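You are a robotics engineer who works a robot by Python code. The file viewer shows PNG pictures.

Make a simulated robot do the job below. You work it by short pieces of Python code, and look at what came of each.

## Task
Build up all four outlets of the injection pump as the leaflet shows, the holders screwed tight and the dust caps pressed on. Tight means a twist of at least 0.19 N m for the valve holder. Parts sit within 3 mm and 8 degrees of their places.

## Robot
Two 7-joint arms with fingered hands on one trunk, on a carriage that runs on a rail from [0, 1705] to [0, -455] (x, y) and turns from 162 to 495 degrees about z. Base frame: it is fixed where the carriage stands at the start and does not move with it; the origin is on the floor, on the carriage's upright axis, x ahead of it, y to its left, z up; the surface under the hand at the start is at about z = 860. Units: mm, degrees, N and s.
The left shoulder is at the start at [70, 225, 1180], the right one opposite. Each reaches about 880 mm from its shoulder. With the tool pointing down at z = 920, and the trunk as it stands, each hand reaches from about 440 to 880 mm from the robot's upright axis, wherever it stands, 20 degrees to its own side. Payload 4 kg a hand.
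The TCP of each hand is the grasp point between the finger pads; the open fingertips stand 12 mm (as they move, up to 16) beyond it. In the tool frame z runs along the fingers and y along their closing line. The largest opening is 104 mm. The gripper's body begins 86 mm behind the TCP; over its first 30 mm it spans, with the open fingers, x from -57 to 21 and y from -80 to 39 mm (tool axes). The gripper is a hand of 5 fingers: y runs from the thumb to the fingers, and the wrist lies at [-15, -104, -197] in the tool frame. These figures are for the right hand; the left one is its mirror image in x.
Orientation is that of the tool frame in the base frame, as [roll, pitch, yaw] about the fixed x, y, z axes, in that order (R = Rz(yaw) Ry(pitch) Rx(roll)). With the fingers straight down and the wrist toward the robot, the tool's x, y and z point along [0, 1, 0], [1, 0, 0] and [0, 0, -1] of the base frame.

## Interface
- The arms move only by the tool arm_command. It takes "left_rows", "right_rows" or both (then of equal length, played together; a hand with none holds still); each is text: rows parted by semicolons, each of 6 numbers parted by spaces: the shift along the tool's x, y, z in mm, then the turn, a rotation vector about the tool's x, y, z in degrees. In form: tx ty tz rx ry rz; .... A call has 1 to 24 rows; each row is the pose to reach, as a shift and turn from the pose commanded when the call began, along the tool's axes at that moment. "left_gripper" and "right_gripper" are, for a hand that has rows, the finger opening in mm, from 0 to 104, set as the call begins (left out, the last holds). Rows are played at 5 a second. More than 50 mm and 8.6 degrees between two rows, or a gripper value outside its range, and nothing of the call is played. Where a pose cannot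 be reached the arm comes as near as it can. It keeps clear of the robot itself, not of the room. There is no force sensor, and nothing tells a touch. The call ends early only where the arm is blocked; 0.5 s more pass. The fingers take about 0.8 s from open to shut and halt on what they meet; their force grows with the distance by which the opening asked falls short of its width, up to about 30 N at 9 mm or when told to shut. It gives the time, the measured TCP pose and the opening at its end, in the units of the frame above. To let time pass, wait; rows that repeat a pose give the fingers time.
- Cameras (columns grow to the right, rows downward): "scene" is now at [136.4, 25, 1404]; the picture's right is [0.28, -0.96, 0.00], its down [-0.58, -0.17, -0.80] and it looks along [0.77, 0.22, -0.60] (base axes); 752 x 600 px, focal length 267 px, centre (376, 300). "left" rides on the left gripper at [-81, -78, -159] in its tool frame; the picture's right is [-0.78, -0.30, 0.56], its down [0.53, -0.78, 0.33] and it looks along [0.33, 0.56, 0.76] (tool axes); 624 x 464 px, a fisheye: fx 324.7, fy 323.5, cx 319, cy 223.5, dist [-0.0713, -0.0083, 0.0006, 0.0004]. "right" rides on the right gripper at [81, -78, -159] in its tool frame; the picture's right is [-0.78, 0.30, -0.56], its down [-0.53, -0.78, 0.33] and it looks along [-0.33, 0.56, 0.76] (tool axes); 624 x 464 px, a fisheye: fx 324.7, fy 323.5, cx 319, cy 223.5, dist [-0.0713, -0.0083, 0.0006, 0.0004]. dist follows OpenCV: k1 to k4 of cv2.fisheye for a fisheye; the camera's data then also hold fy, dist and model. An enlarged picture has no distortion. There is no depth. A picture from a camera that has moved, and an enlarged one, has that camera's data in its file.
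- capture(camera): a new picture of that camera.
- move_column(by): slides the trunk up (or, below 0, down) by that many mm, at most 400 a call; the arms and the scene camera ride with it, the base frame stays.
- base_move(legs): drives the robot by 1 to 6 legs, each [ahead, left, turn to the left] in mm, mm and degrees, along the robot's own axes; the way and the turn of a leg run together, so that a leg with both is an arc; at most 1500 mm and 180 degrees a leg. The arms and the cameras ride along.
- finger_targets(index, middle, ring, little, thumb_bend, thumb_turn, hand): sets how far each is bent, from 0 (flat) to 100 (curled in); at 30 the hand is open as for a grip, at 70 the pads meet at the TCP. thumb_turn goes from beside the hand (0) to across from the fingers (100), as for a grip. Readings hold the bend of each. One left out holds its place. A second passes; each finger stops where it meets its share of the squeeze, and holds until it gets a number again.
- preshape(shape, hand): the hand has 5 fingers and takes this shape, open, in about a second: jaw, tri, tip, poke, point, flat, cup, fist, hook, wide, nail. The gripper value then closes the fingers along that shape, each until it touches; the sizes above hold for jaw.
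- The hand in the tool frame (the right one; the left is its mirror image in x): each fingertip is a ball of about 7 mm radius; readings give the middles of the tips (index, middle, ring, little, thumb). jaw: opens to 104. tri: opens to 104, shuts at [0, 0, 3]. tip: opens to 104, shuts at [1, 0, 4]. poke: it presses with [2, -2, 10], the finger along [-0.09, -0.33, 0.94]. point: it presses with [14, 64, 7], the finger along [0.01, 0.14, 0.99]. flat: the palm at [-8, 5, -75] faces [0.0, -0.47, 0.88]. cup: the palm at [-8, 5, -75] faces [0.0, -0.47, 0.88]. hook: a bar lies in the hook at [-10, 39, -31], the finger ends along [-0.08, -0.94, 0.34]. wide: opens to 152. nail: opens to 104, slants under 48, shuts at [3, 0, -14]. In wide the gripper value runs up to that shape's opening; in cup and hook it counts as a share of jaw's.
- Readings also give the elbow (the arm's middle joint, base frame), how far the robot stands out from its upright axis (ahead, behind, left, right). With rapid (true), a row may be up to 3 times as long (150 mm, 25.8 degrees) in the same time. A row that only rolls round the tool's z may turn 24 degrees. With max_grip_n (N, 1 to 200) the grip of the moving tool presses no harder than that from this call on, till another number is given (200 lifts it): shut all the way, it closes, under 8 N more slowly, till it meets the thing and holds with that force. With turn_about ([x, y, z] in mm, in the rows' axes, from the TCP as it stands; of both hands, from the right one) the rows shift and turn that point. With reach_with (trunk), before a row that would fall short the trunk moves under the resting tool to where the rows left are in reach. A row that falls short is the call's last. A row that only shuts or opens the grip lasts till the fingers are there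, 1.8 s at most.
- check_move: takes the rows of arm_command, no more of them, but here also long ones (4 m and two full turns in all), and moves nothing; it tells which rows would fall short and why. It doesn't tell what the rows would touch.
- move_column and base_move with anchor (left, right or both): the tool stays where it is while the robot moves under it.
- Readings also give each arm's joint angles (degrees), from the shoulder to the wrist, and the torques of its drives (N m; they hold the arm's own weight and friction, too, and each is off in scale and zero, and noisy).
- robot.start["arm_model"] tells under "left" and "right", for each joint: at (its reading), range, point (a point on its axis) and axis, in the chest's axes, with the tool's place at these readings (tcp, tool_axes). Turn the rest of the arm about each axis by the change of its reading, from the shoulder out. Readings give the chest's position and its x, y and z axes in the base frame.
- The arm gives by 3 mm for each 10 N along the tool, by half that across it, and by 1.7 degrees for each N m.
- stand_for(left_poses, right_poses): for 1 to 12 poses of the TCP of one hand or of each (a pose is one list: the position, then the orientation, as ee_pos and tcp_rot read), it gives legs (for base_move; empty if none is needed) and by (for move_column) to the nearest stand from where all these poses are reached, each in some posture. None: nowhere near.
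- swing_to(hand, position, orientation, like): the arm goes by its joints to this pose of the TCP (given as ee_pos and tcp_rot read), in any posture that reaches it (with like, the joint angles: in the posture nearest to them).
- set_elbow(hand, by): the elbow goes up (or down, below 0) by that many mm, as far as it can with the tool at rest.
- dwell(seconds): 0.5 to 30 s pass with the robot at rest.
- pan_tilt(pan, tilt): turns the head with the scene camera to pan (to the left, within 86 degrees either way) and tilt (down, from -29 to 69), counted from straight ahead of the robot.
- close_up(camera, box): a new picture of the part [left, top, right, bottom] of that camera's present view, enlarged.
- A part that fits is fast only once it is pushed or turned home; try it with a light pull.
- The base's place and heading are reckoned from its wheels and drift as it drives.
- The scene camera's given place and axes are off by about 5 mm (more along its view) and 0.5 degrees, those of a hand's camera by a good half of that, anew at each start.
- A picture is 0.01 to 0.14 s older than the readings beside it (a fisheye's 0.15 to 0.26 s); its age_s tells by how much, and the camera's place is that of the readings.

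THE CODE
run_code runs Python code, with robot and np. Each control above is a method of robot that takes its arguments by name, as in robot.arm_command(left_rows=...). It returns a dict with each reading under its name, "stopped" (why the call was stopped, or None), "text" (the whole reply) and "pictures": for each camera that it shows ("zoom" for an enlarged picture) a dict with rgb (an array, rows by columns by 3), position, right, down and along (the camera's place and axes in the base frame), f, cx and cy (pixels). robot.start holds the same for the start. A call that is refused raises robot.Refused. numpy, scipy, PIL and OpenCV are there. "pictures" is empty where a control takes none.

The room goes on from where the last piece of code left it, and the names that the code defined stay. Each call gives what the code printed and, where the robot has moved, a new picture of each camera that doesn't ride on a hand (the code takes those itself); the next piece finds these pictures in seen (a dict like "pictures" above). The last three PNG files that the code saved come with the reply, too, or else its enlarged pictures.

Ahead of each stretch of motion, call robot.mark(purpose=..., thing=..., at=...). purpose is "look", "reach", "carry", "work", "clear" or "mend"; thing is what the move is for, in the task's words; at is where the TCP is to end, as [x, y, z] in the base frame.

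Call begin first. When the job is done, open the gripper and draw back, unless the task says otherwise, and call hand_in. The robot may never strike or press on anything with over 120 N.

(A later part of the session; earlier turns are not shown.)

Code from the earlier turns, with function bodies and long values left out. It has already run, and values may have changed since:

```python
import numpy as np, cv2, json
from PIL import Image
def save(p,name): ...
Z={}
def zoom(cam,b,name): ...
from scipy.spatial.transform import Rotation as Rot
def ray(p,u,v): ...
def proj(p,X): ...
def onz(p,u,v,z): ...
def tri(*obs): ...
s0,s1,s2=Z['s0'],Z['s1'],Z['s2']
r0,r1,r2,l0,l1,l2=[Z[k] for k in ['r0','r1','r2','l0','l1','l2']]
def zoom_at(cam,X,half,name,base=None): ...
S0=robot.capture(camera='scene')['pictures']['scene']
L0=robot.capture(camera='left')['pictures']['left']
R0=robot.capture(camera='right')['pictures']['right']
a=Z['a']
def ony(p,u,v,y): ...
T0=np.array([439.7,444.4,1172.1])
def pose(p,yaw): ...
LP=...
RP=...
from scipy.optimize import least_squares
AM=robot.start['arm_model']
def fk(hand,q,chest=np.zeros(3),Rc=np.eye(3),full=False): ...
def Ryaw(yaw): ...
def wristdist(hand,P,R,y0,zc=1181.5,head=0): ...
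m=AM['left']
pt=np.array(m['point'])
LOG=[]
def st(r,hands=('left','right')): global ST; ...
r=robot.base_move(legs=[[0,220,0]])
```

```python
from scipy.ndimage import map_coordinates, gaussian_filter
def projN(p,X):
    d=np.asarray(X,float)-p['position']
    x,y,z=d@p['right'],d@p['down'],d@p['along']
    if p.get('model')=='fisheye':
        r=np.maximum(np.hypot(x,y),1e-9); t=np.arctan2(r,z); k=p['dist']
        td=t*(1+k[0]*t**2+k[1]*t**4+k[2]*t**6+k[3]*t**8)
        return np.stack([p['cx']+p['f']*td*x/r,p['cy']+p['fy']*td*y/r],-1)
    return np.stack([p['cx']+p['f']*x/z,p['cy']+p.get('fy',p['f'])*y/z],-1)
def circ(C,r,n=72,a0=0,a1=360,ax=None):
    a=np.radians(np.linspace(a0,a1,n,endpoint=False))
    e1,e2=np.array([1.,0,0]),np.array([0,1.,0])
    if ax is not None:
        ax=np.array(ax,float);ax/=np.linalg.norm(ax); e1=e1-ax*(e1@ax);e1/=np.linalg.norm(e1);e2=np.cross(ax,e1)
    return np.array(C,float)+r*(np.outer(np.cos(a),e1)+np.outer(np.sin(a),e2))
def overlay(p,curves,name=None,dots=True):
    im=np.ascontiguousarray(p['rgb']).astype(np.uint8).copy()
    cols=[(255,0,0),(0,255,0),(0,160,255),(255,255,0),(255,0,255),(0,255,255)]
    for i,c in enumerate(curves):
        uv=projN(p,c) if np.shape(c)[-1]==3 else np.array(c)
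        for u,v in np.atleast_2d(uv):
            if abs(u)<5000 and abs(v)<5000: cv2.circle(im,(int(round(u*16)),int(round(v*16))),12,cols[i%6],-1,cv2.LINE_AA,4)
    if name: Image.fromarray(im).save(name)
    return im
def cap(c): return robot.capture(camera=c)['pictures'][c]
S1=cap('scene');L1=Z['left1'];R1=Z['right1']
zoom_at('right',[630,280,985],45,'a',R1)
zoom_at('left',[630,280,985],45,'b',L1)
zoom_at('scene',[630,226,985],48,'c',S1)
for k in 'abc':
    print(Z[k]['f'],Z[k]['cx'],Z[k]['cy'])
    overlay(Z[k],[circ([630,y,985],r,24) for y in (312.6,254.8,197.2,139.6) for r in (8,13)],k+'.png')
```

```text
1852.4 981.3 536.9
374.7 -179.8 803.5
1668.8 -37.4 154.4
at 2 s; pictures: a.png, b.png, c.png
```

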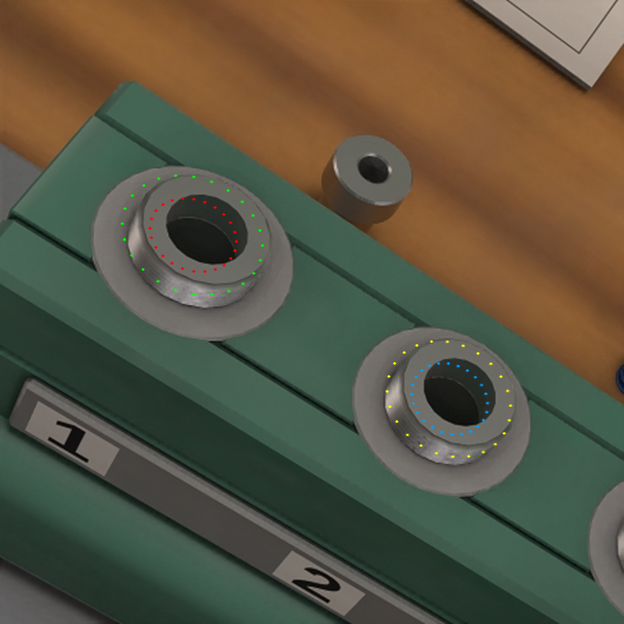

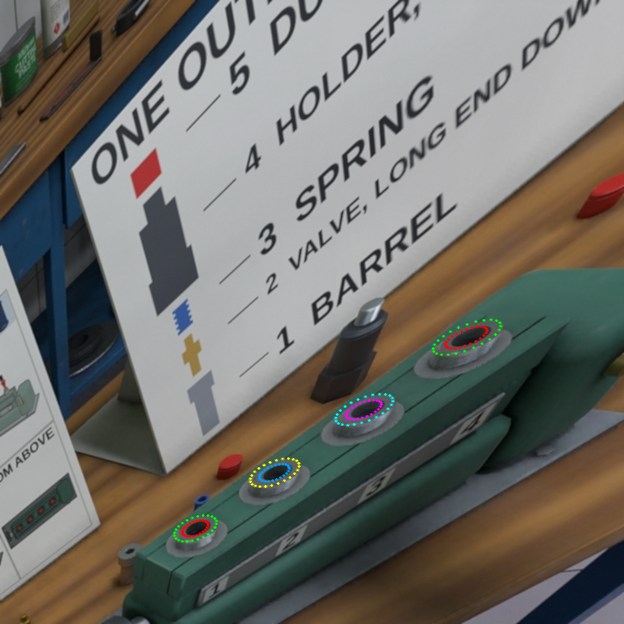

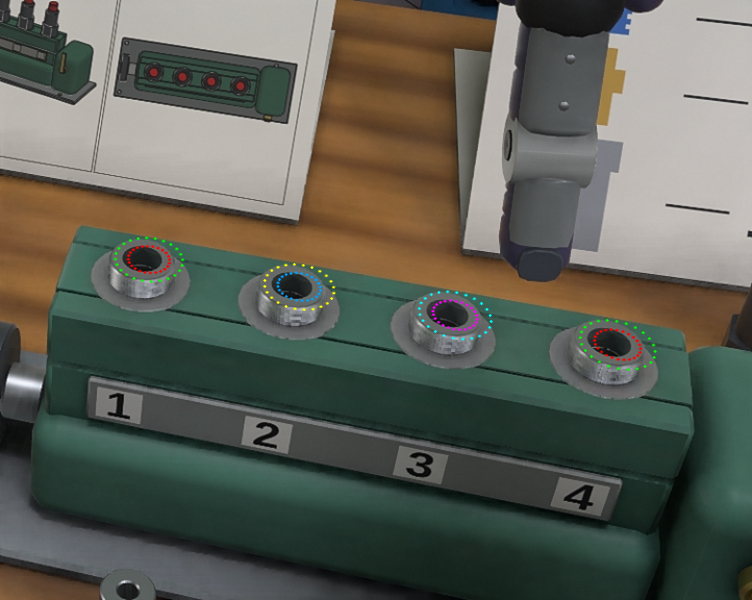

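```python
from scipy.optimize import minimize
def chans(p,sig=1.0):
    key=('_g',sig)
    if key not in p:
        p[key]=[gaussian_filter(np.asarray(p['rgb'],float)[...,i],sig) for i in range(3)]
    return p[key]
def samp(p,uv,sig=1.0):
    return np.stack([map_coordinates(c,[uv[...,1]-PXO,uv[...,0]-PXO],order=1,mode='nearest') for c in chans(p,sig)],-1)
PXO=0.5  # pixel centres at +0.5
def edge_score(p,C,r,pol=0,arc=(0,360),d=0.25,n=72,ax=None,cap_=40):
    ui=projN(p,circ(C,r-d,n,*arc,ax=ax)); uo=projN(p,circ(C,r+d,n,*arc,ax=ax))
    D=samp(p,uo)-samp(p,ui)
    g=np.linalg.norm(D,axis=1)/1.732 if pol==0 else pol*D.mean(1)
    return np.mean(np.sign(g)*np.sqrt(np.abs(g)+1)-np.sign(g))
def fitc(p,C,r,pol=0,arc=(0,360),rng=3.,fit_r=True,d=None,extra=()):
    """extra: further circles (dz,r,pol,arc) on the same upright axis"""
    C=np.array(C,float)
    mmpp=1/np.linalg.norm(projN(p,circ(C,1,8))-projN(p,C),axis=1).mean()
    if d is None: d=max(1.3*mmpp,0.2)
    def sc(x,y,rr,dd):
        s=edge_score(p,C+[x,y,0],rr,pol,arc,dd)
        for dz,r2,p2,a2 in extra: s+=edge_score(p,C+[x,y,dz],r2,p2,a2,dd)
        return s
    stp=max(0.5,rng/10)
    g=np.arange(-rng,rng+1e-6,stp)
    best=max(((sc(x,y,r,max(d,stp)),x,y) for x in g for y in g))
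    x0=[best[1],best[2]]+([r] if fit_r else [])
    f=lambda v:-sc(v[0],v[1],v[2] if fit_r else r,d)
    sim=np.vstack([x0,np.array(x0)+0.3*np.eye(len(x0))])
    o=minimize(f,x0,method='Nelder-Mead',options=dict(initial_simplex=sim,xatol=.005,fatol=1e-4))
    return C+[o.x[0],o.x[1],0],(o.x[2] if fit_r else r),-o.fun
OY=[312.6,254.8,197.2,139.6]
for nm,p,idx in [('R1',Z['a'],[0,1]),('L1',Z['b'],[0,1,2,3]),('S1',Z['c'],[0,1,2,3]),('s0',s0,[0,1,2,3]),('r1',r1,[1,2,3]),('l0',l0,[0,1])]:
    for i in idx:
        C,r,s=fitc(p,[630,OY[i],985],7.5,+1,rng=6)
        print(nm,i,C.round(2),round(r,2),round(s,1))
```

```text
R1 0 [632.73 311.1  985.  ] 7.64 6.1
R1 1 [632.62 253.63 985.  ] 7.63 6.3
L1 0 [627.61 311.82 985.  ] 7.35 5.5
L1 1 [627.55 254.19 985.  ] 7.41 5.1
L1 2 [627.53 196.63 985.  ] 7.4 4.4
L1 3 [627.57 138.99 985.  ] 7.45 4.2
S1 0 [629.33 314.91 985.  ] 7.57 6.1
S1 1 [629.65 257.34 985.  ] 7.56 6.0
S1 2 [629.91 199.79 985.  ] 7.53 5.6
S1 3 [630.21 142.33 985.  ] 7.55 5.7
s0 0 [628.1  314.07 985.  ] 7.59 5.7
s0 1 [628.53 256.17 985.  ] 7.55 5.9
s0 2 [628.79 198.31 985.  ] 7.54 5.7
s0 3 [629.14 140.58 985.  ] 7.53 6.0
r1 1 [633.34 254.55 985.  ] 7.62 5.3
r1 2 [633.38 196.75 985.  ] 7.58 5.6
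r1 3 [633.4 139.  985. ] 7.56 6.2
l0 0 [628.82 311.68 985.  ] 7.63 5.6
l0 1 [628.77 253.6  985.  ] 7.64 5.5
at 2 s; pictures: none, as the robot has not moved
```

```python
robot.mark(purpose='reach',thing='barrel',at=[722,295,897])
r=robot.preshape(shape='tri',hand='left'); st(r,['left']); print(r['left_fingertips'],r['left_bend'])
p=cap('left'); save(p,'left.png')
zoom('scene',[70,140,250,300],'a')
```

```text
t 3.3 stopped None chest [0.1, 221.3, 1179.8]
left [439.9, 664.1, 1173.0] [-180.0, 0.0, 89.9] w 102.1 q [20.7, 92.1, 13.5, 112.3, 90.8, -86.6, 22.8] elb [84.0, 784.8, 1202.7]
[[-8.5, 58.2, 3.8], [8.9, 59.3, 3.7], [24.1, -8.3, -49.5], [36.3, -9.8, -55.5], [-0.4, -58.9, 1.8]] [31.0, 30.0, 92.0, 92.0, 30.0, 97.0]
at 3 s; pictures: scene, left.png, a.png
```

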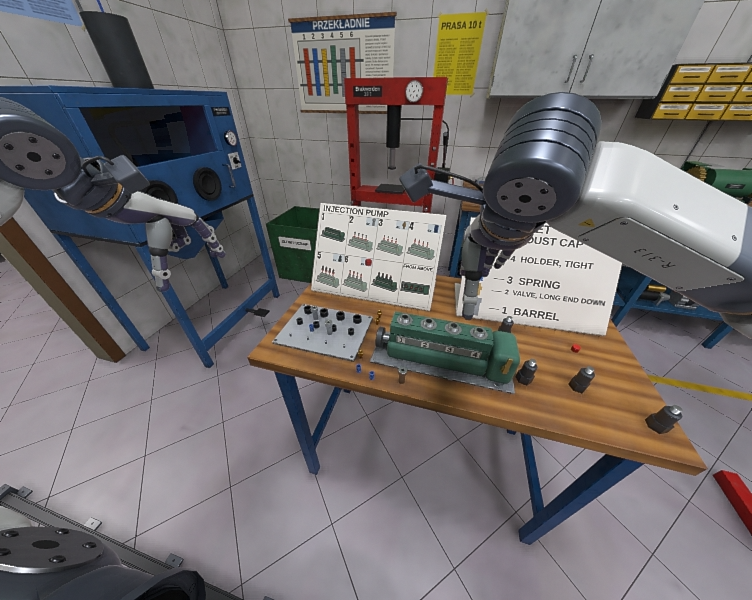

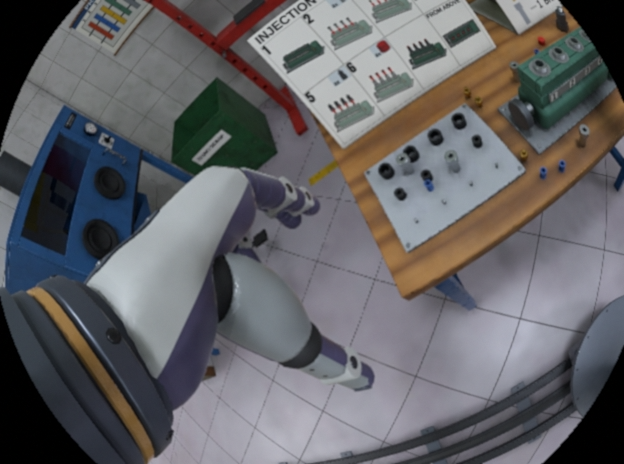

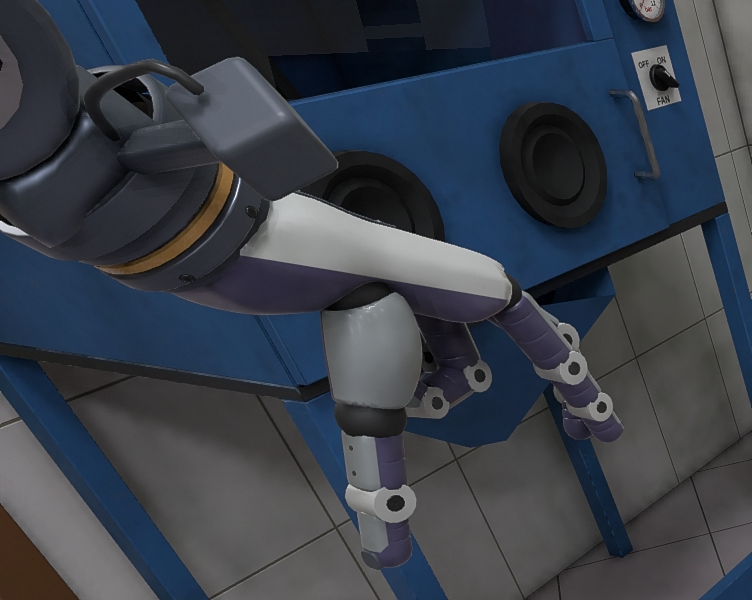

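```python
from scipy.spatial.transform import Slerp
CMD={'left':(np.array([440.1,664.3,1172.7]),Ryaw(89.95)),'right':(np.array([505.2,201.2,1169.3]),Ryaw(90.0))}
def asR(o): return Ryaw(o) if np.isscalar(o) else np.array(o)
def dense(hand,wps,blend=40):
    """wps: (P, yaw or R, speed mm/row on the way to it). Rounded polyline, finely sampled."""
    P=[CMD[hand][0]]+[np.array(w[0],float) for w in wps]; Rs=[CMD[hand][1]]+[asR(w[1]) for w in wps]
    V=[w[2] if len(w)>2 else 42 for w in wps]
    n=len(wps); sl=Slerp(np.arange(n+1),Rot.from_matrix(Rs))
    L=[np.linalg.norm(P[i+1]-P[i]) for i in range(n)]
    def lin(s):
        i=min(int(s),n-1); return P[i]+(s-i)*(P[i+1]-P[i])
    ss=np.linspace(0,n,n*200+1); out=np.array([lin(s) for s in ss])
    for i in range(1,n):
        bl=blend[i-1] if not np.isscalar(blend) else blend
        b=min(bl,L[i-1]*0.5,L[i]*0.5)
        if b<0.5: continue
        a0=i-b/L[i-1]; a1=i+b/L[i]; A,B=lin(a0),lin(a1)
        for k,s in enumerate(ss):
            if a0<s<a1:
                t=0.5*(s-a0)/(i-a0) if s<i else 0.5+0.5*(s-i)/(a1-i)
                out[k]=(1-t)**2*A+2*t*(1-t)*P[i]+t*t*B
    RR=sl(ss); vs=np.array([V[min(int(s),n-1)] for s in ss[:-1]],float)
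    ds=np.linalg.norm(np.diff(out,axis=0),axis=1); da=np.degrees((RR[:-1].inv()*RR[1:]).magnitude())
    dl=np.maximum(np.maximum(ds,da*42/7.6),1e-6)
    acc=ACC; v=np.append(vs,0.); v[0]=0
    for k in range(len(dl)): v[k+1]=min(v[k+1],np.sqrt(v[k]**2+2*acc*dl[k]))
    for k in range(len(dl)-1,-1,-1): v[k]=min(v[k],np.sqrt(v[k+1]**2+2*acc*dl[k]))
    T=np.concatenate([[0],np.cumsum(dl/np.maximum((v[:-1]+v[1:])/2,1e-6))])
    return T,out,ss,sl
ACC=22.
def rows_of(hand,poses):
    P0,R0=CMD[hand]
    return '; '.join(' '.join(f'{x:.3f}' for x in list(R0.T@(P-P0))+list(np.degrees(Rot.from_matrix(R0.T@R).as_rotvec()))) for P,R in poses)
def plan(left=None,right=None,blend=40,nmin=1):
    D={h:dense(h,w,blend) for h,w in (('left',left),('right',right)) if w}
    n=max(nmin,int(np.ceil(max(d[0][-1] for d in D.values()))))
    out={}
    for h,(T,P,ss,sl) in D.items():
        tt=np.linspace(0,T[-1],n+1)[1:]
        out[h]=[(np.array([np.interp(t,T,P[:,j]) for j in range(3)]),sl(np.interp(t,T,ss)).as_matrix()) for t in tt]
    return out,n
def play(poses,lg=None,rg=None,quiet=False,**kw):
    n=len(next(iter(poses.values())))
    for a in range(0,n,24):
        args={h+'_rows':rows_of(h,p[a:a+24]) for h,p in poses.items()}
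        if a==0:
            if lg is not None: args['left_gripper']=lg
            if rg is not None: args['right_gripper']=rg
        r=robot.arm_command(**args,**kw)
        for h,p in poses.items(): CMD[h]=p[a:a+24][-1]
        if r['stopped']: break
    st(r,[] if quiet else list(poses)); LOG[-1]['cmd']={h:(CMD[h][0].copy(),CMD[h][1].copy()) for h in CMD}
    for h in poses:
        e=np.array(r[h+'_ee_pos'])-CMD[h][0]
        er=np.degrees((Rot.from_euler('xyz',r[h+'_tcp_rot'],degrees=True)*Rot.from_matrix(CMD[h][1]).inv()).as_rotvec())
        print(' ',h,'cmd',CMD[h][0].round(2),'read-cmd',e.round(1),er.round(2),'w',r[h+'_gripper_width'],'rows',n)
    if r['stopped']: print(r['text'][:600])
    return r
def go(left=None,right=None,lg=None,rg=None,blend=40,nmin=1,**kw):
    poses,n=plan(left,right,blend,nmin); return play(poses,lg,rg,**kw)
def chk(left=None,right=None,blend=40):
    poses,n=plan(left,right,blend); print('rows',n)
    idx=np.unique(np.linspace(0,n-1,min(n,24)).round().astype(int))
    print(robot.check_move(**{h+'_rows':rows_of(h,[p[i] for i in idx]) for h,p in poses.items()})['text'])
chk(left=[([700,340,1075],68),([722,295,1000],65,25),([722,295,900],65,25)],right=[([620,-60,1120],150)])
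```

```text
rows 20
left hand would fall short: row 11, 12, 13, 14, 15, 16, 17, 18, 19, 20 (row 11: joint 1, 2 at its end (1 is at the shoulder); short by 5.0 mm and 0.0 degrees; another posture of the arm reaches the last pose; with reach_with the robot looks for a place from which the rows are in reach)
right hand would fall short: row 13, 14, 15, 16, 17, 18, 19, 20 (row 13: joint 7 at its end (1 is at the shoulder); short by 6.0 mm and 1.0 degrees; another posture of the arm reaches the last pose; with reach_with the robot looks for a place from which the rows are in reach)
left fingertips at the last pose, as now bent (base frame): [[771.0, 263.0, 897.0], [779.0, 278.0, 896.0], [725.0, 321.0, 950.0], [729.0, 332.0, 956.0], [668.0, 320.0, 898.0]]
right fingertips at the last pose, as now bent (base frame): [[643.0, -6.0, 1117.0], [658.0, -14.0, 1116.0], [673.0, -22.0, 1120.0], [685.0, -32.0, 1139.0], [589.0, -110.0, 1118.0]]
at 3 s; pictures: scene
```

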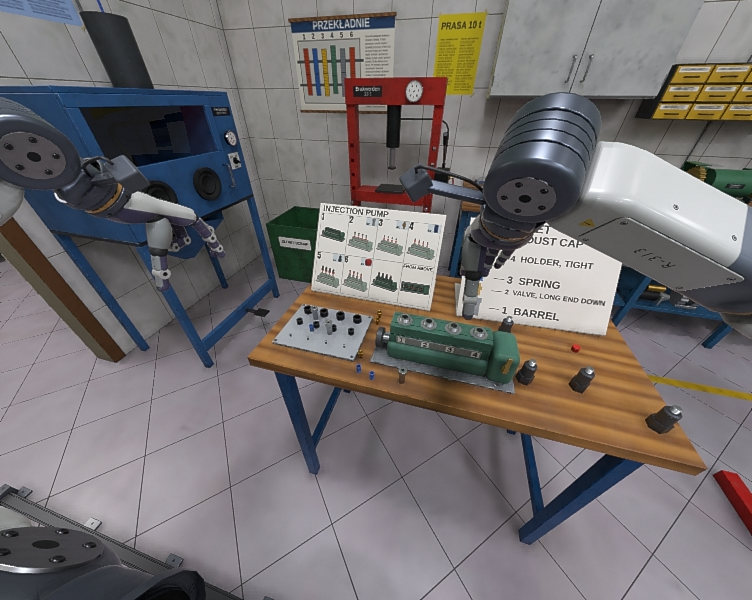

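```python
CH=np.array([0,220.8,1180.5])
def fkf(hand,q,chest):
    m=AM[hand]; R=np.eye(3); t=np.zeros(3); pts=np.zeros((7,3)); axs=np.zeros((7,3))
    for i in range(7):
        p=np.array(m['point'][i]); a=np.array(m['axis'][i]); a=a/np.linalg.norm(a)
        pts[i]=chest+R@p+t; axs[i]=R@a
        th=np.radians(q[i]-m['at'][i]); K=np.array([[0,-a[2],a[1]],[a[2],0,-a[0]],[-a[1],a[0],0]])
        Ri=np.eye(3)+np.sin(th)*K+(1-np.cos(th))*K@K
        t=R@(p-Ri@p)+t; R=R@Ri
    return chest+R@np.array(m['tcp'])+t,R@np.array(m['tool_axes']).T,pts,axs
def jac(P,pts,axs): return np.vstack([np.cross(axs,P-pts).T,axs.T])
def ik(hand,P,R,q0,chest=None,it=60,center=0.3):
    chest=CH if chest is None else chest
    rg=np.array(AM[hand]['range']); mid=rg.mean(1); hw=(rg[:,1]-rg[:,0])/2
    q=np.array(q0,float)
    for k in range(it):
        p,r,pts,axs=fkf(hand,q,chest)
        e=np.concatenate([(P-p),200*Rot.from_matrix(R@r.T).as_rotvec()])
        J=jac(p,pts,axs); J[3:]*=200
        Ji=J.T@np.linalg.inv(J@J.T+25*np.eye(6))
        x=(q-mid)/hw; g=-x**5*center*(k<it-8)
        dq=np.degrees(Ji@e+(np.eye(7)-Ji@J)@g)
        dq*=min(1,15/np.abs(dq).max()) if np.abs(dq).max()>0 else 1
        q=np.clip(q+dq,rg[:,0],rg[:,1])
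    p,r,pts,axs=fkf(hand,q,chest)
    err=np.linalg.norm(np.concatenate([(P-p),200*Rot.from_matrix(R@r.T).as_rotvec()]))
    return q,err,np.minimum(q-rg[:,0],rg[:,1]-q).min(),pts[3]
rs=np.random.RandomState(0)
def fams(hand,P,R,n=25):
    rg=np.array(AM[hand]['range']); out=[]
    for _ in range(n):
        q,e,mg,el=ik(hand,np.array(P,float),R,rs.uniform(rg[:,0],rg[:,1])*0.8,it=90)
        if e<1 and not any(np.abs(q-o[0]).max()<25 for o in out): out.append((q,mg,el))
    for q,mg,el in sorted(out,key=lambda o:-o[1]): print('  ',q.round(0),'margin',round(mg),'elbow',el.round(0))
for h,P,y in [('left',[722,295,900],65),('left',[630,197,1030],75),('left',[683,593,905],90),('right',[630,255,1040],150),('right',[630,255,1040],90),('right',[620,-60,1120],150)]:
    print(h,P,y); fams(h,P,Ryaw(y))
```

```text
left [722, 295, 900] 65
   [ 71.  20. -69.  65.  57. -59.  18.] margin 43 elbow [ 379.  547. 1080.]
   [ 59.  13. -43.  65.  39. -70.   7.] margin 36 elbow [ 363.  506. 1018.]
   [  88.   22. -102.   65. -103.   43. -153.] margin 19 elbow [ 393.  553. 1164.]
left [630, 197, 1030] 75
   [ 103.   17. -100.   86. -109.   64. -118.] margin 40 elbow [ 393.  526. 1252.]
   [ 86.  17. -77.  86.  56. -79.  54.] margin 36 elbow [ 401.  524. 1164.]
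left [683, 593, 905] 90
   [ 67.  53. -67.  78.  60. -57.  26.] margin 58 elbow [ 274.  707. 1101.]
   [ 50.  44. -36.  78.  47. -69.  16.] margin 46 elbow [ 273.  675. 1032.]
   [ 42.  21.   2.  78.  21. -84.  -6.] margin 31 elbow [296. 569. 957.]
   [ 47.   2.  27.  78.  -3. -87. -27.] margin 25 elbow [329. 464. 960.]
   [  86.   55.  -98.   78. -109.   46. -148.] margin 24 elbow [ 282.  712. 1164.]
   [ 98. -16. 118.  78. 115.  52. 103.] margin 7 elbow [ 400.  369. 1220.]
   [ -65.  139.   29.   78.  -83.   21. -143.] margin 1 elbow [ 315.  663. 1276.]
   [-65. 139.  29.  78.  97. -21.  37.] margin 1 elbow [ 314.  663. 1275.]
   [ 114.   43. -147.   78.  -86.   23. -143.] margin 0 elbow [ 311.  670. 1267.]
right [630, 255, 1040] 150
   [ 82.  16. -67.  75.  80. -71.  -5.] margin 39 elbow [ 399.  -83. 1144.]
   [ 120.   10. -131.   75.  -34.   34.  155.] margin 16 elbow [ 368.  -49. 1339.]
   [  72.   10.  -49.   75. -114.   82.  171.] margin 1 elbow [ 395.  -51. 1091.]
right [630, 255, 1040] 90
   [ 94.  12. -86.  83.  58. -83.  72.] margin 32 elbow [ 406.  -56. 1206.]
right [620, -60, 1120] 150
   [ 92.  50. -68.  74. 106. -82. -34.] margin 33 elbow [ 301. -254. 1195.]
   [104.  52. -88.  74. -63.  75. 143.] margin 29 elbow [ 288. -260. 1234.]
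   [-56. 131.  58.  74. 138. -64. -46.] margin 10 elbow [ 273. -248. 1303.]
   [124. -14. 123.  74.  87.  92.  71.] margin 9 elbow [ 352.   63. 1359.]
   [-45. 139.  35.  74. -21.  57. 122.] margin 8 elbow [ 268. -218. 1356.]
at 3 s; pictures: none, as the robot has not moved
```

```python
def handpts(hand):
    s=1 if hand=='right' else -1
    return np.array([[0,0,10],[0,-68,10],[6*s,65,10],[-50*s,65,-10],[81*s,-78,-159],[-15*s,-104,-197],[0,40,-90]],float)
def trace(hand,q0,q1):
    for t in np.linspace(0,1,11):
        p,R,pts,_=fkf(hand,np.array(q0)*(1-t)+np.array(q1)*t,CH); H=p+handpts(hand)@R.T
        print('  ',p.round(0),'z-axis',R[:,2].round(2),'hand min',H.min(0).round(0),'max',H.max(0).round(0))
qr,e,mg,el=ik('right',np.array([600,-60,1140.]),Ryaw(145),[92,50,-68,74,106,-82,-34]); print(qr.round(1),e,mg,el)
trace('right',ST['right_joint angles'],qr)
ql,e,mg,el=ik('left',np.array([715,305,1060.]),Ryaw(65),[71,20,-69,65,57,-59,18]); print(ql.round(1),e,mg,el)
trace('left',ST['left_joint angles'],ql)
# leaflet tops
print(tri((S0,263,198),(S1,320,203)),tri((S0,377,208),(S1,446,214)),tri((S0,398,211),(R0,287,-3)), tri((R1,389,52),(S0,398,211)))
```

```text
[ 93.5  53.8 -67.6  80.7 104.6 -82.  -25.5] 2.8566453266531916e-13 33.037603814305655 [ 284.98412111 -267.46841861 1201.38067509]
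   [ 505.  202. 1170.] z-axis [ 0. -0. -1.] hand min [ 401.  152. 1160.] max [ 570.  283. 1367.]
   [ 460.  262. 1171.] z-axis [-0.33  0.36 -0.87] hand min [ 393.  164. 1141.] max [ 528.  279. 1368.]
   [ 423.  308. 1228.] z-axis [-0.57  0.67 -0.47] hand min [ 364.  137. 1162.] max [ 506.  337. 1402.]
   [ 427.  322. 1326.] z-axis [-0.57  0.82  0.1 ] hand min [ 384.  107. 1244.] max [ 525.  362. 1422.]
   [ 487.  291. 1424.] z-axis [-0.26  0.74  0.62] hand min [ 464.   76. 1341.] max [ 580.  342. 1476.]
   [ 586.  218. 1479.] z-axis [0.24 0.46 0.86] hand min [ 512.   41. 1363.] max [ 616.  280. 1521.]
   [ 687.  121. 1463.] z-axis [0.71 0.09 0.69] hand min [ 526.    5. 1315.] max [ 705.  194. 1485.]
   [ 751.   30. 1383.] z-axis [ 0.96 -0.2   0.2 ] hand min [ 538.  -39. 1270.] max [ 774.   96. 1432.]
   [ 753.  -31. 1275.] z-axis [ 0.87 -0.3  -0.39] hand min [ 547.  -96. 1252.] max [ 784.   32. 1350.]
   [ 695.  -56. 1182.] z-axis [ 0.5  -0.2  -0.84] hand min [ 519. -115. 1166.] max [ 7.590e+02 -1.000e+00  1.344e+03]
   [ 600.  -60. 1140.] z-axis [ 0. -0. -1.] hand min [ 489. -154. 1130.] max [ 678.   -3. 1337.]
[ 88.1  23.3 -72.1  68.6  69.9 -70.2  19.4] 4.841604379114674e-14 44.829061033820636 [ 389.78320095  562.91418096 1175.7056315 ]
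   [ 439.  665. 1173.] z-axis [ 0.  0. -1.] hand min [ 335.  584. 1163.] max [ 504.  715. 1370.]
   [ 466.  670. 1145.] z-axis [ 0.01 -0.13 -0.99] hand min [ 360.  608. 1135.] max [ 531.  723. 1338.]
   [ 497.  662. 1116.] z-axis [ 0.   -0.23 -0.97] hand min [ 392.  618. 1106.] max [ 562.  720. 1304.]
   [ 531.  640. 1088.] z-axis [-0.01 -0.31 -0.95] hand min [ 430.  613. 1079.] max [ 597.  716. 1272.]
   [ 567.  605. 1066.] z-axis [-0.04 -0.36 -0.93] hand min [ 471.  590. 1056.] max [ 634.  695. 1246.]
   [ 602.  560. 1049.] z-axis [-0.07 -0.38 -0.92] hand min [ 513.  544. 1037.] max [ 672.  659. 1229.]
   [ 633.  508. 1039.] z-axis [-0.09 -0.36 -0.93] hand min [ 551.  487. 1028.] max [ 705.  611. 1220.]
   [ 660.  453. 1036.] z-axis [-0.11 -0.31 -0.94] hand min [ 583.  428. 1027.] max [ 735.  553. 1220.]
   [ 681.  398. 1038.] z-axis [-0.1  -0.23 -0.97] hand min [ 600.  370. 1029.] max [ 759.  491. 1228.]
   [ 699.  348. 1046.] z-axis [-0.07 -0.13 -0.99] hand min [ 608.  317. 1036.] max [ 779.  426. 1241.]
   [ 715.  305. 1060.] z-axis [ 0.  0. -1.] hand min [ 610.  265. 1050.] max [ 795.  363. 1257.]
(array([ 950.8,  672.9, 1131.1]), [0.8, 0.8]) (array([ 972.3,  263.9, 1126. ]), [0.7, 0.7]) (array([ 656.1,  119.9, 1229.3]), [10.3, 10.3]) (array([ 944.4,  188.6, 1133.2]), [1.6, 1.6])
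at 3 s; pictures: none, as the robot has not moved
```

```python
def swing(hand,P,R,like):
    e=Rot.from_matrix(R).as_euler('xyz',degrees=True)
    r=robot.swing_to(hand=hand,position=[float(x) for x in P],orientation=[float(x) for x in e],like=[float(x) for x in like])
    CMD[hand]=(np.array(P,float),R); st(r,[hand]); return r
robot.mark(purpose='reach',thing='valve holder (right hand waits over it, clear of the outlets)',at=[600,-60,1140])
try:
    r=swing('right',[600,-60,1140],Ryaw(145),qr)
except robot.Refused as e: print('refused',e)
```

```text
t 8.9 stopped None chest [0.4, 221.2, 1178.6]
right [599.4, -60.0, 1139.8] [179.8, 0.0, 145.2] w 103.8 q [91.9, 53.2, -64.7, 80.5, 103.4, -83.2, -25.4] elb [285.2, -266.5, 1196.2]
at 9 s; pictures: scene
```

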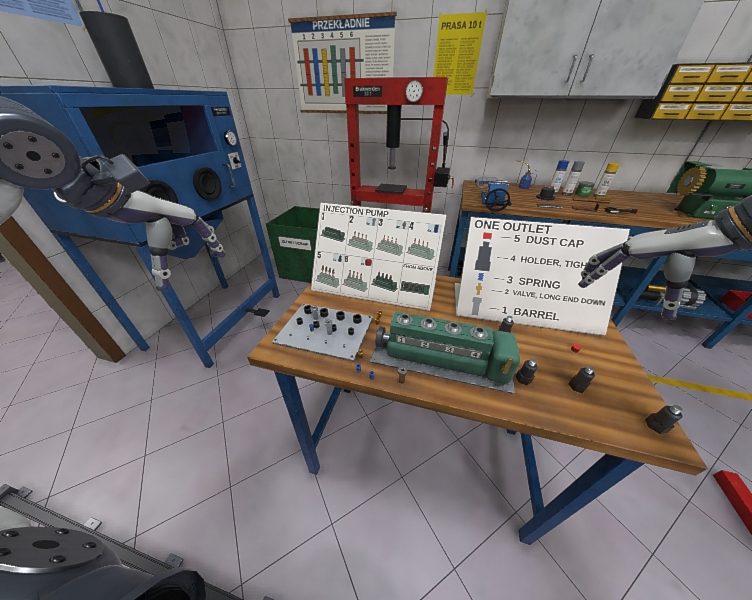

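```python
robot.mark(purpose='reach',thing='barrel behind the pump',at=[722,295,1060])
r=swing('left',[722,295,1060],Ryaw(65),ql)
L2=cap('left');R2=cap('right');S2=cap('scene'); save(L2,'left.png'); save(R2,'right.png')
zoom_at('left',[720,230,870],90,'a',L2)
```

```text
t 12.0 stopped None chest [-0.4, 221.3, 1178.2]
left [721.9, 295.3, 1060.2] [-180.0, 0.2, 65.0] w 102.1 q [87.6, 20.8, -70.1, 65.4, 68.6, -71.0, 18.2] elb [394.6, 548.8, 1170.3]
at 12 s; pictures: scene, left.png, right.png, a.png
```

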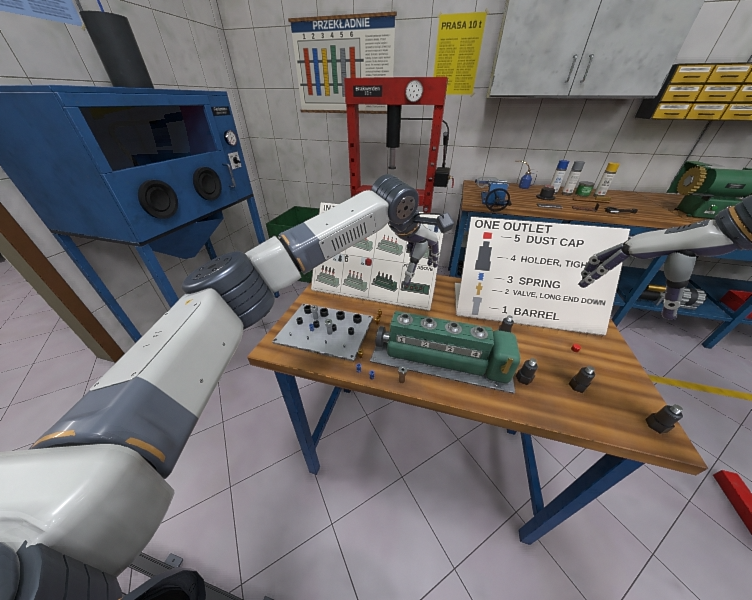

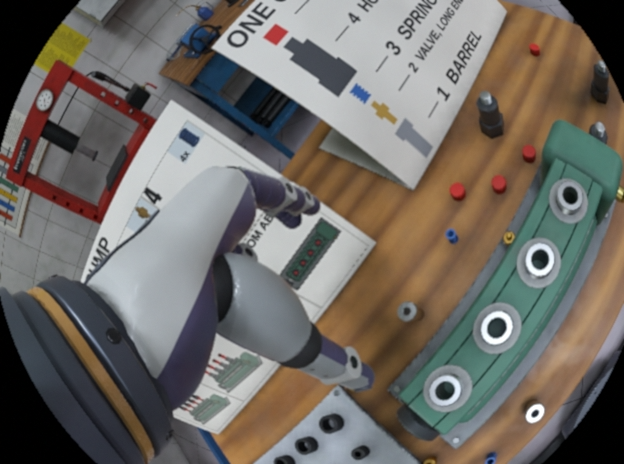

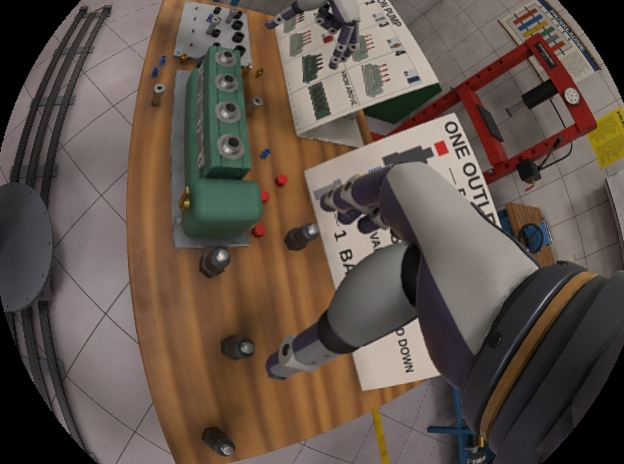

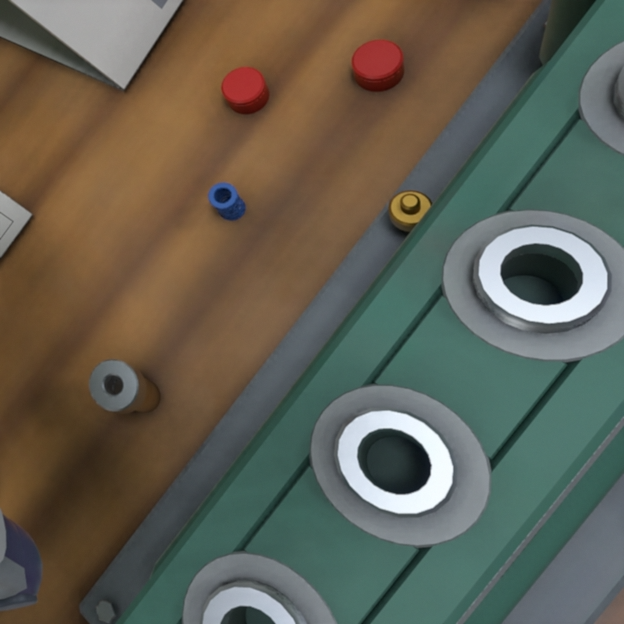

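```python
def zm(cam,base,X,half=None):
    u,v=proj(base,X); W,H=(752,600) if cam=='scene' else (624,464)
    half=half or (50 if cam=='scene' else 45); hx=half*(752/600 if cam=='scene' else 1)
    if not(5<u<W-5 and 5<v<H-5): return None
    u=np.clip(u,hx,W-hx); v=np.clip(v,half,H-half)
    return robot.close_up(camera=cam,box=[float(u-hx),float(v-half),float(u+hx),float(v+half)])['pictures']['zoom']
def ortho(p,C,half=20,px=160):
    g=(np.arange(px)+0.5)/px*2*half-half
    X=np.array(C,float)+np.stack([-g[:,None]+0*g[None,:],-g[None,:]+0*g[:,None],np.zeros((px,px))],-1)
    uv=projN(p,X)
    return np.stack([map_coordinates(np.asarray(p['rgb'],float)[...,i],[uv[...,1]-PXO,uv[...,0]-PXO],order=1) for i in range(3)],-1).astype(np.uint8)
def tile(p,C,r,label,half=16,px=150):
    im=np.ascontiguousarray(ortho(p,C,half,px))
    for a in np.radians(np.arange(0,360,20)):
        cv2.circle(im,(int(16*(px/2-.5+r*np.cos(a)*px/2/half)),int(16*(px/2-.5+r*np.sin(a)*px/2/half))),10,(255,0,255),-1,cv2.LINE_AA,4)
    cv2.putText(im,label,(2,12),0,0.4,(0,255,0),1); return im
def sheet(tiles,name,cols=7):
    h,w=tiles[0].shape[:2]; tiles=list(tiles)+[np.zeros_like(tiles[0])]*((-len(tiles))%cols)
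    Image.fromarray(np.vstack([np.hstack(tiles[i:i+cols]) for i in range(0,len(tiles),cols)])).save(name)
a=Z['a']
print('valve4',onz(a,410,201,894),'capA',onz(a,244,86,872),'capB',onz(a,377,61,872),'spring',onz(a,223,195,878),'barrel',onz(a,113,384,903),'cap4',onz(L2,530,151,872))
print(onz(l2,374,108,880),onz(l2,283,173,880),onz(l2,197,235,880),onz(l2,117,291,880))
print(onz(l2,418,200,880),onz(l2,231,323,880),onz(l2,146,380,880))
p=zm('left',L2,[630,255,985],52); save(p,'b.png')
p=zm('left',L2,[676,180,890],40); save(p,'c.png')
p=zm('right',R2,[680,200,900],52); save(p,'d.png')
```

```text
valve4 [677.01213954 172.63340239 894.        ] capA [765.75113626 152.31476022 872.        ] capB [724.04653106 118.38813308 872.        ] spring [740.58800768 202.98712504 878.        ] barrel [721.06757238 297.84382767 903.        ] cap4 [706.44696541  58.00768664 872.        ]
[709.16563836 463.11132305 880.        ] [708.58213847 518.54063334 880.        ] [707.69457237 574.3697867  880.        ] [707.72639078 629.17336773 880.        ]
[651.61141515 464.4475089  880.        ] [651.83843587 573.51376547 880.        ] [651.41250028 628.29900003 880.        ]
at 12 s; pictures: b.png, c.png, d.png
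```

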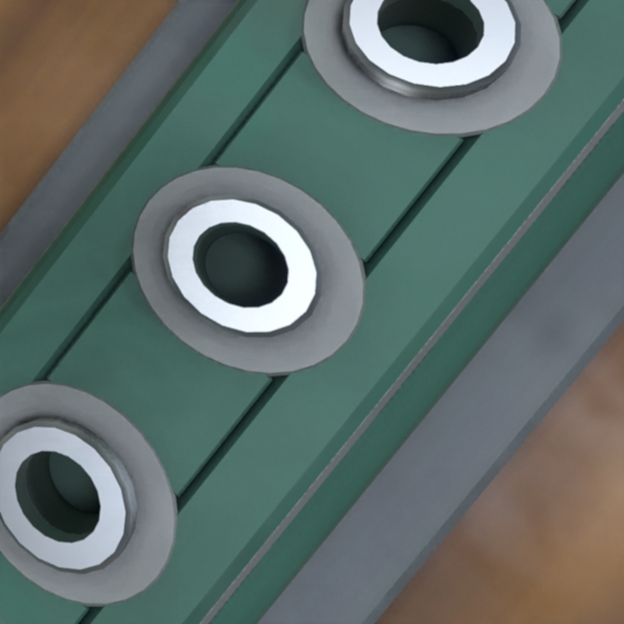

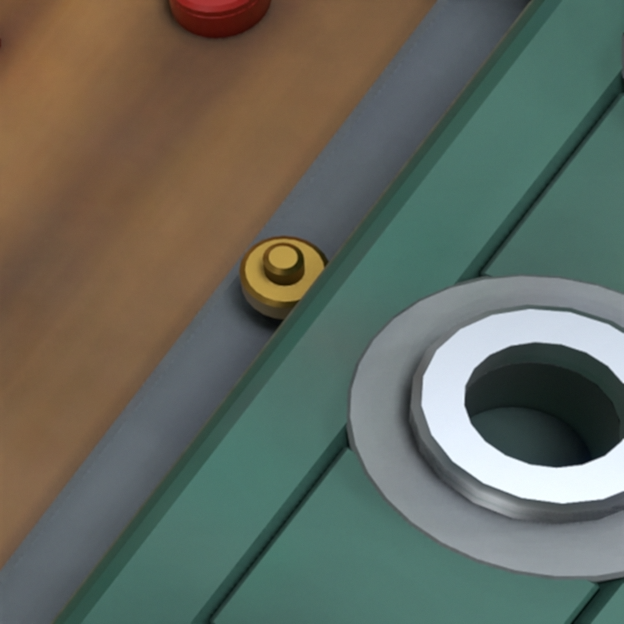

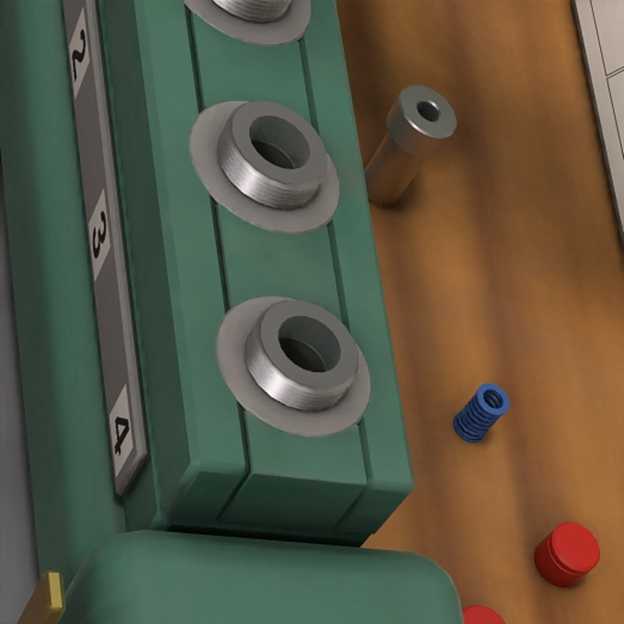

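```python
F={'o1':([630,312.6,984],7.55,1),'o2':([630,254.8,984],7.55,1),'o3':([630,197,984],7.55,1),'o4':([630,139.4,984],7.55,1),
   'bF':([538,299,903],4,1),'bB':([722,297,903],4,1),'bT2':([636,526,909],4,1),'bT1':([683,593,909],4,1),
   'sF1':([539,405,879],3.7,1),'sF2':([527,367,879],3.7,1),'sT':([632,578,885],3.7,1),'sB':([741,203,879],3.7,1),
   'cA':([765,152,873],9,0),'cB':([724,118,873],9,0),'cC':([706,58,873],9,0),'cR':([760,-135,873],9,0),
   'h1':([620,11,932],5.5,-1),'h2':([630,-105,932],5.5,-1),'h3':([766,45,932],5.5,-1),'h4':([569,-234,932],5.5,-1)}
VIEW={}  # view id -> (camera, stand, nominal pose)
OBS=[]
def camdir(p,X):
    d=np.array(X)-p['position']; d=np.array([d@p['right'],d@p['down'],d@p['along']]); return d/np.linalg.norm(d)
def observe(vid,cam,base,names,pics=None,stand=1,rng=6,corr=None):
    VIEW[vid]=(cam,stand,{k:np.array(base[k]) for k in('position','right','down','along')})
    tiles=[]
    for n in names:
        C,r,pol=F[n]
        p=pics[n] if pics else zm(cam,base,C)
        if p is None: continue
        C0=np.array(C,float)
        if corr: C0=onz(p,*proj(corr(p),C),C[2])
        C2,r2,s=fitc(p,C0,r,pol,rng=rng)
        OBS[:]=[o for o in OBS if not(o[0]==vid and o[1]==n)]
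        OBS.append((vid,n,camdir(p,C2),r2/np.linalg.norm(C2-p['position'])))
        tiles.append(tile(p,C2,r2,f'{vid} {n} {r2:.1f} {s:.0f}'))
    return tiles
T=observe('L2','left',L2,['o1','o2','o3','o4','bF','bB','sF2','sB','cA','cB','cC','cR','h3'])
T+=observe('R2','right',R2,['o1','o2','o3','o4','bF','bB','bT2','sF1','sF2','sB','cA','cC','h1','h2','h3','h4'])
T+=observe('S2','scene',S2,['o1','o2','o3','o4','bF','bT2','bT1','sF1','sF2','sT','cR','h1','h2','h3','h4'])
sheet(T,'t.png',8)
```

```text
at 12 s; pictures: t.png
```

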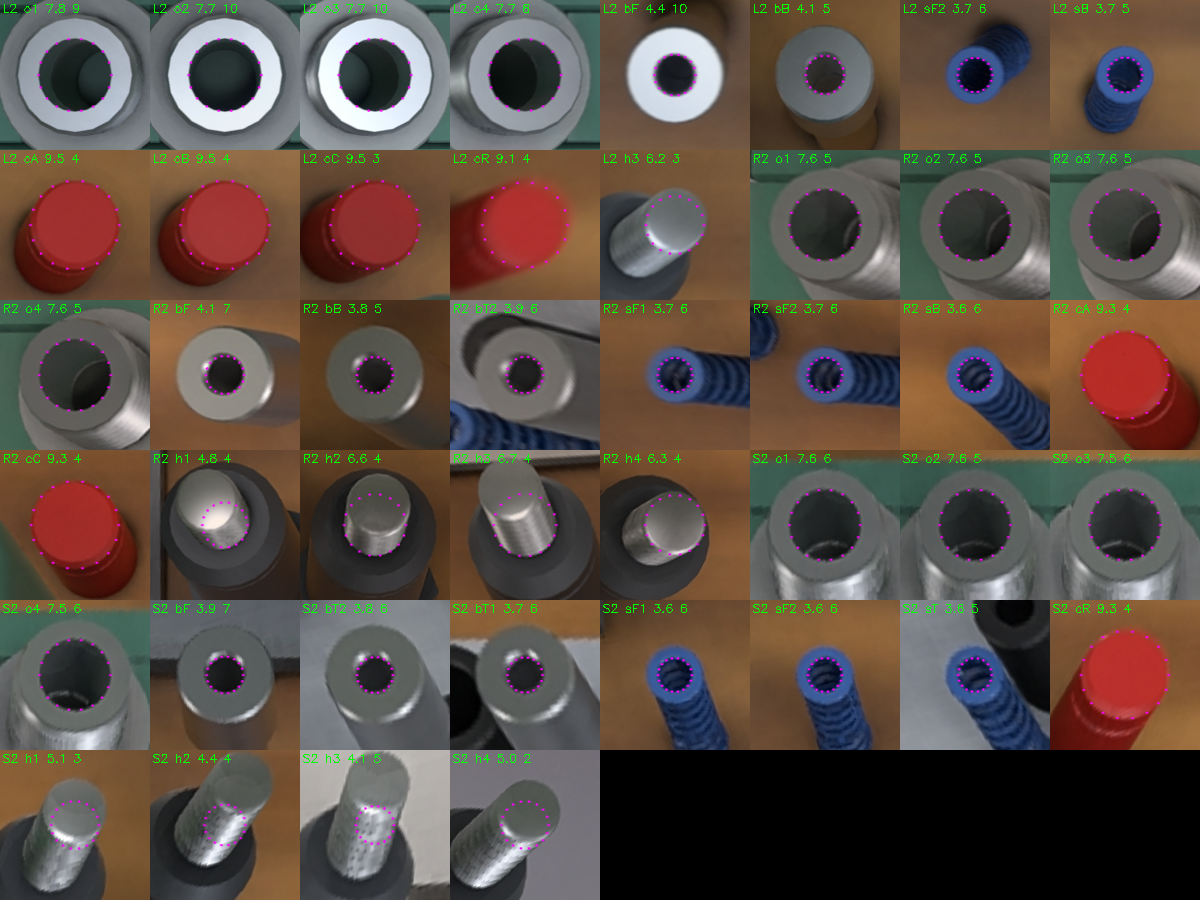

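```python
OBS[:]=[o for o in OBS if o[1][0]!='h']
T=observe('S0','scene',S0,['o1','o2','o3','o4','bF','bT2','bT1','sF1','sF2','sT','cR'],pics=dict(o1=s0,o2=s0,o3=s0,o4=s0,bF=s0,bT2=s1,bT1=s1,sF1=s1,sF2=s1,sT=s1,cR=s2),stand=0)
T+=observe('L0','left',L0,['o1','o2','bB','sF1','sF2','bT2','bT1','sT'],pics=dict(o1=l0,o2=l0,bB=l0,sF1=l0,sF2=l0,bT2=l2,bT1=l2,sT=l2),stand=0)
T+=observe('R0','right',R0,['o1','o2','o3','o4','bB','sB','cA','cR','bF','bT2','bT1'],pics=dict(o1=r0,o2=r1,o3=r1,o4=r1,bB=r1,sB=r1,cA=r1,cR=r2,bF=r0,bT2=r0,bT1=r0),stand=0)
sheet(T,'t.png',8)
def addobs(vid,cam,base,d):
    VIEW[vid]=(cam,1,{k:np.array(base[k]) for k in('position','right','down','along')})
    for n,X in d.items(): OBS.append((vid,n,camdir(base,X),None))
addobs('R1','right',R1,dict(o1=[632.73,311.1,985],o2=[632.62,253.63,985]))
addobs('L1','left',L1,dict(o1=[627.61,311.82,985],o2=[627.55,254.19,985],o3=[627.53,196.63,985],o4=[627.57,138.99,985]))
CAMS=['scene','left','right']
MOUNT={c:np.zeros(6) for c in CAMS}
def camRT(pose,mount,noise=np.zeros(6),base=np.zeros(3)):
    Rc=np.array([pose['right'],pose['down'],pose['along']]).T
    u,_,vt=np.linalg.svd(Rc); Rc=u@vt
    pos=pose['position']+Rc@mount[:3]+noise[:3]
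    R=Rot.from_rotvec(np.radians(noise[3:])).as_matrix()@Rc@Rot.from_rotvec(np.radians(mount[3:])).as_matrix()
    Rb=Rot.from_euler('z',base[2],degrees=True).as_matrix()
    return Rb@pos+[base[0],base[1],0],Rb@R
def BA(verbose=True):
    global PTS,NOISE
    names=sorted({o[1] for o in OBS}); vids=sorted(VIEW)
    def un(x):
        m={c:x[6*i:6*i+6] for i,c in enumerate(CAMS)}; b=x[18:21]; k=21
        nz={v:x[k+6*i:k+6*i+6] for i,v in enumerate(vids)}; k+=6*len(vids)
        P={n:x[k+3*i:k+3*i+3] for i,n in enumerate(names)}
        return m,b,nz,P
    def res(x,show=False):
        m,b,nz,P=un(x); out=[]
        C={v:camRT(VIEW[v][2],m[VIEW[v][0]],nz[v],b if VIEW[v][1]==0 else np.zeros(3)) for v in vids}
        for v,n,d,_ in OBS:
            pos,R=C[v]; q=R.T@(P[n]-pos); e=(q-d*(q@d))
            sg=(0.08+np.linalg.norm(q)*0.0002)*(1 if n[0] in 'os' else 2)
            out+=list(e/sg)
            if show and np.linalg.norm(e)>0.4: print('   ',v,n,e.round(2))
        for c in CAMS: out+=list(m[c]/(np.array([3,3,5,.4,.4,.4]) if c=='scene' else np.array([2,2,3,.25,.25,.25])))
        out+=list(b/[2,2,.2])
        for v in vids: out+=list(nz[v]/[.6,.6,.6,.08,.08,.08])
        for n in names: out+=list((P[n]-F[n][0])/[50,50,10])
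        if 'EXTRA' in globals(): out+=list(EXTRA(m,P))
        return np.array(out)
    x0=np.concatenate([np.concatenate([MOUNT[c] for c in CAMS]),np.zeros(3+6*len(vids))]+[F[n][0] for n in names])
    o=least_squares(res,x0,loss='soft_l1',f_scale=2)
    m,b,nz,P=un(o.x); res(o.x,verbose)
    sd=np.sqrt(np.diag(np.linalg.inv(o.jac.T@o.jac))); ms,_,_,Ps=un(sd)
    for c in CAMS: MOUNT[c]=m[c].copy(); print(c,m[c].round(2),'sd',ms[c].round(2))
    print('base',b.round(2),'cost',round(o.cost,1),'n',len(OBS))
    if verbose:
        for v in vids: print(v,nz[v].round(2))
        for n in names: print(n,P[n].round(2),Ps[n].round(1))
    PTS={n:P[n].copy() for n in names}; NOISE=nz
BA()
```

```text
S0 bT2 [ 0.57 -0.32  0.26]
    S0 bT1 [ 0.72 -0.48  0.33]
    S0 sT [-6.98  0.7  -3.35]
    L0 bT1 [ 0.1   0.49 -0.01]
    L0 sT [-0.15 -0.74  0.07]
scene [-1.22 -2.79  0.58 -0.23  0.42  0.09] sd [1.37 1.94 1.74 0.16 0.13 0.11]
left [ 1.52 -1.64  3.12  0.11  0.04 -0.13] sd [1.2  1.09 1.45 0.11 0.11 0.1 ]
right [-0.96  2.93 -1.93  0.11  0.17 -0.01] sd [1.09 1.07 1.5  0.11 0.11 0.11]
base [0.4  0.24 0.01] cost 97.0 n 71
L0 [-0.08  0.13 -0.36  0.03  0.01 -0.04]
L1 [ 0.05 -0.11  0.15 -0.03 -0.02  0.  ]
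L2 [ 0.08 -0.22  0.09 -0.01 -0.    0.04]
R0 [-0.2  -0.07 -0.51 -0.04  0.03 -0.02]
R1 [-0.11  0.26  0.01  0.02  0.01  0.03]
R2 [ 0.22 -0.05  0.43  0.06 -0.03 -0.01]
S0 [ 0.33 -0.04 -0.09  0.01 -0.    0.05]
S2 [-0.27  0.1   0.16 -0.02  0.01 -0.07]
bB [721.53 294.42 904.17] [1.2 1.2 1.7]
bF [536.82 293.21 903.94] [1.1 1.1 1.6]
bT1 [681.07 587.72 913.72] [1.7 1.8 2. ]
bT2 [633.53 520.91 913.69] [1.5 1.5 1.8]
cA [766.85 150.53 874.84] [1.2 1.1 1.9]
cB [726.   115.69 873.06] [3.3 4.2 9.9]
cC [708.41  58.81 874.8 ] [1.1 1.  1.9]
cR [ 762.97 -140.21  874.99] [1.3 1.3 2.1]
o1 [630.05 310.86 985.13] [1.1 1.1 1.6]
o2 [630.16 253.26 985.16] [1.  1.  1.6]
o3 [630.34 195.68 985.13] [1.  1.  1.6]
o4 [630.45 138.1  985.21] [0.9 0.9 1.6]
sB [741.16 200.87 880.62] [1.1 1.1 1.8]
sF1 [538.13 402.4  880.26] [1.3 1.2 1.7]
sF2 [526.94 365.1  880.25] [1.2 1.2 1.6]
sT [634.96 577.74 885.67] [2.1 1.8 2.5]
at 12 s; pictures: t.png
```

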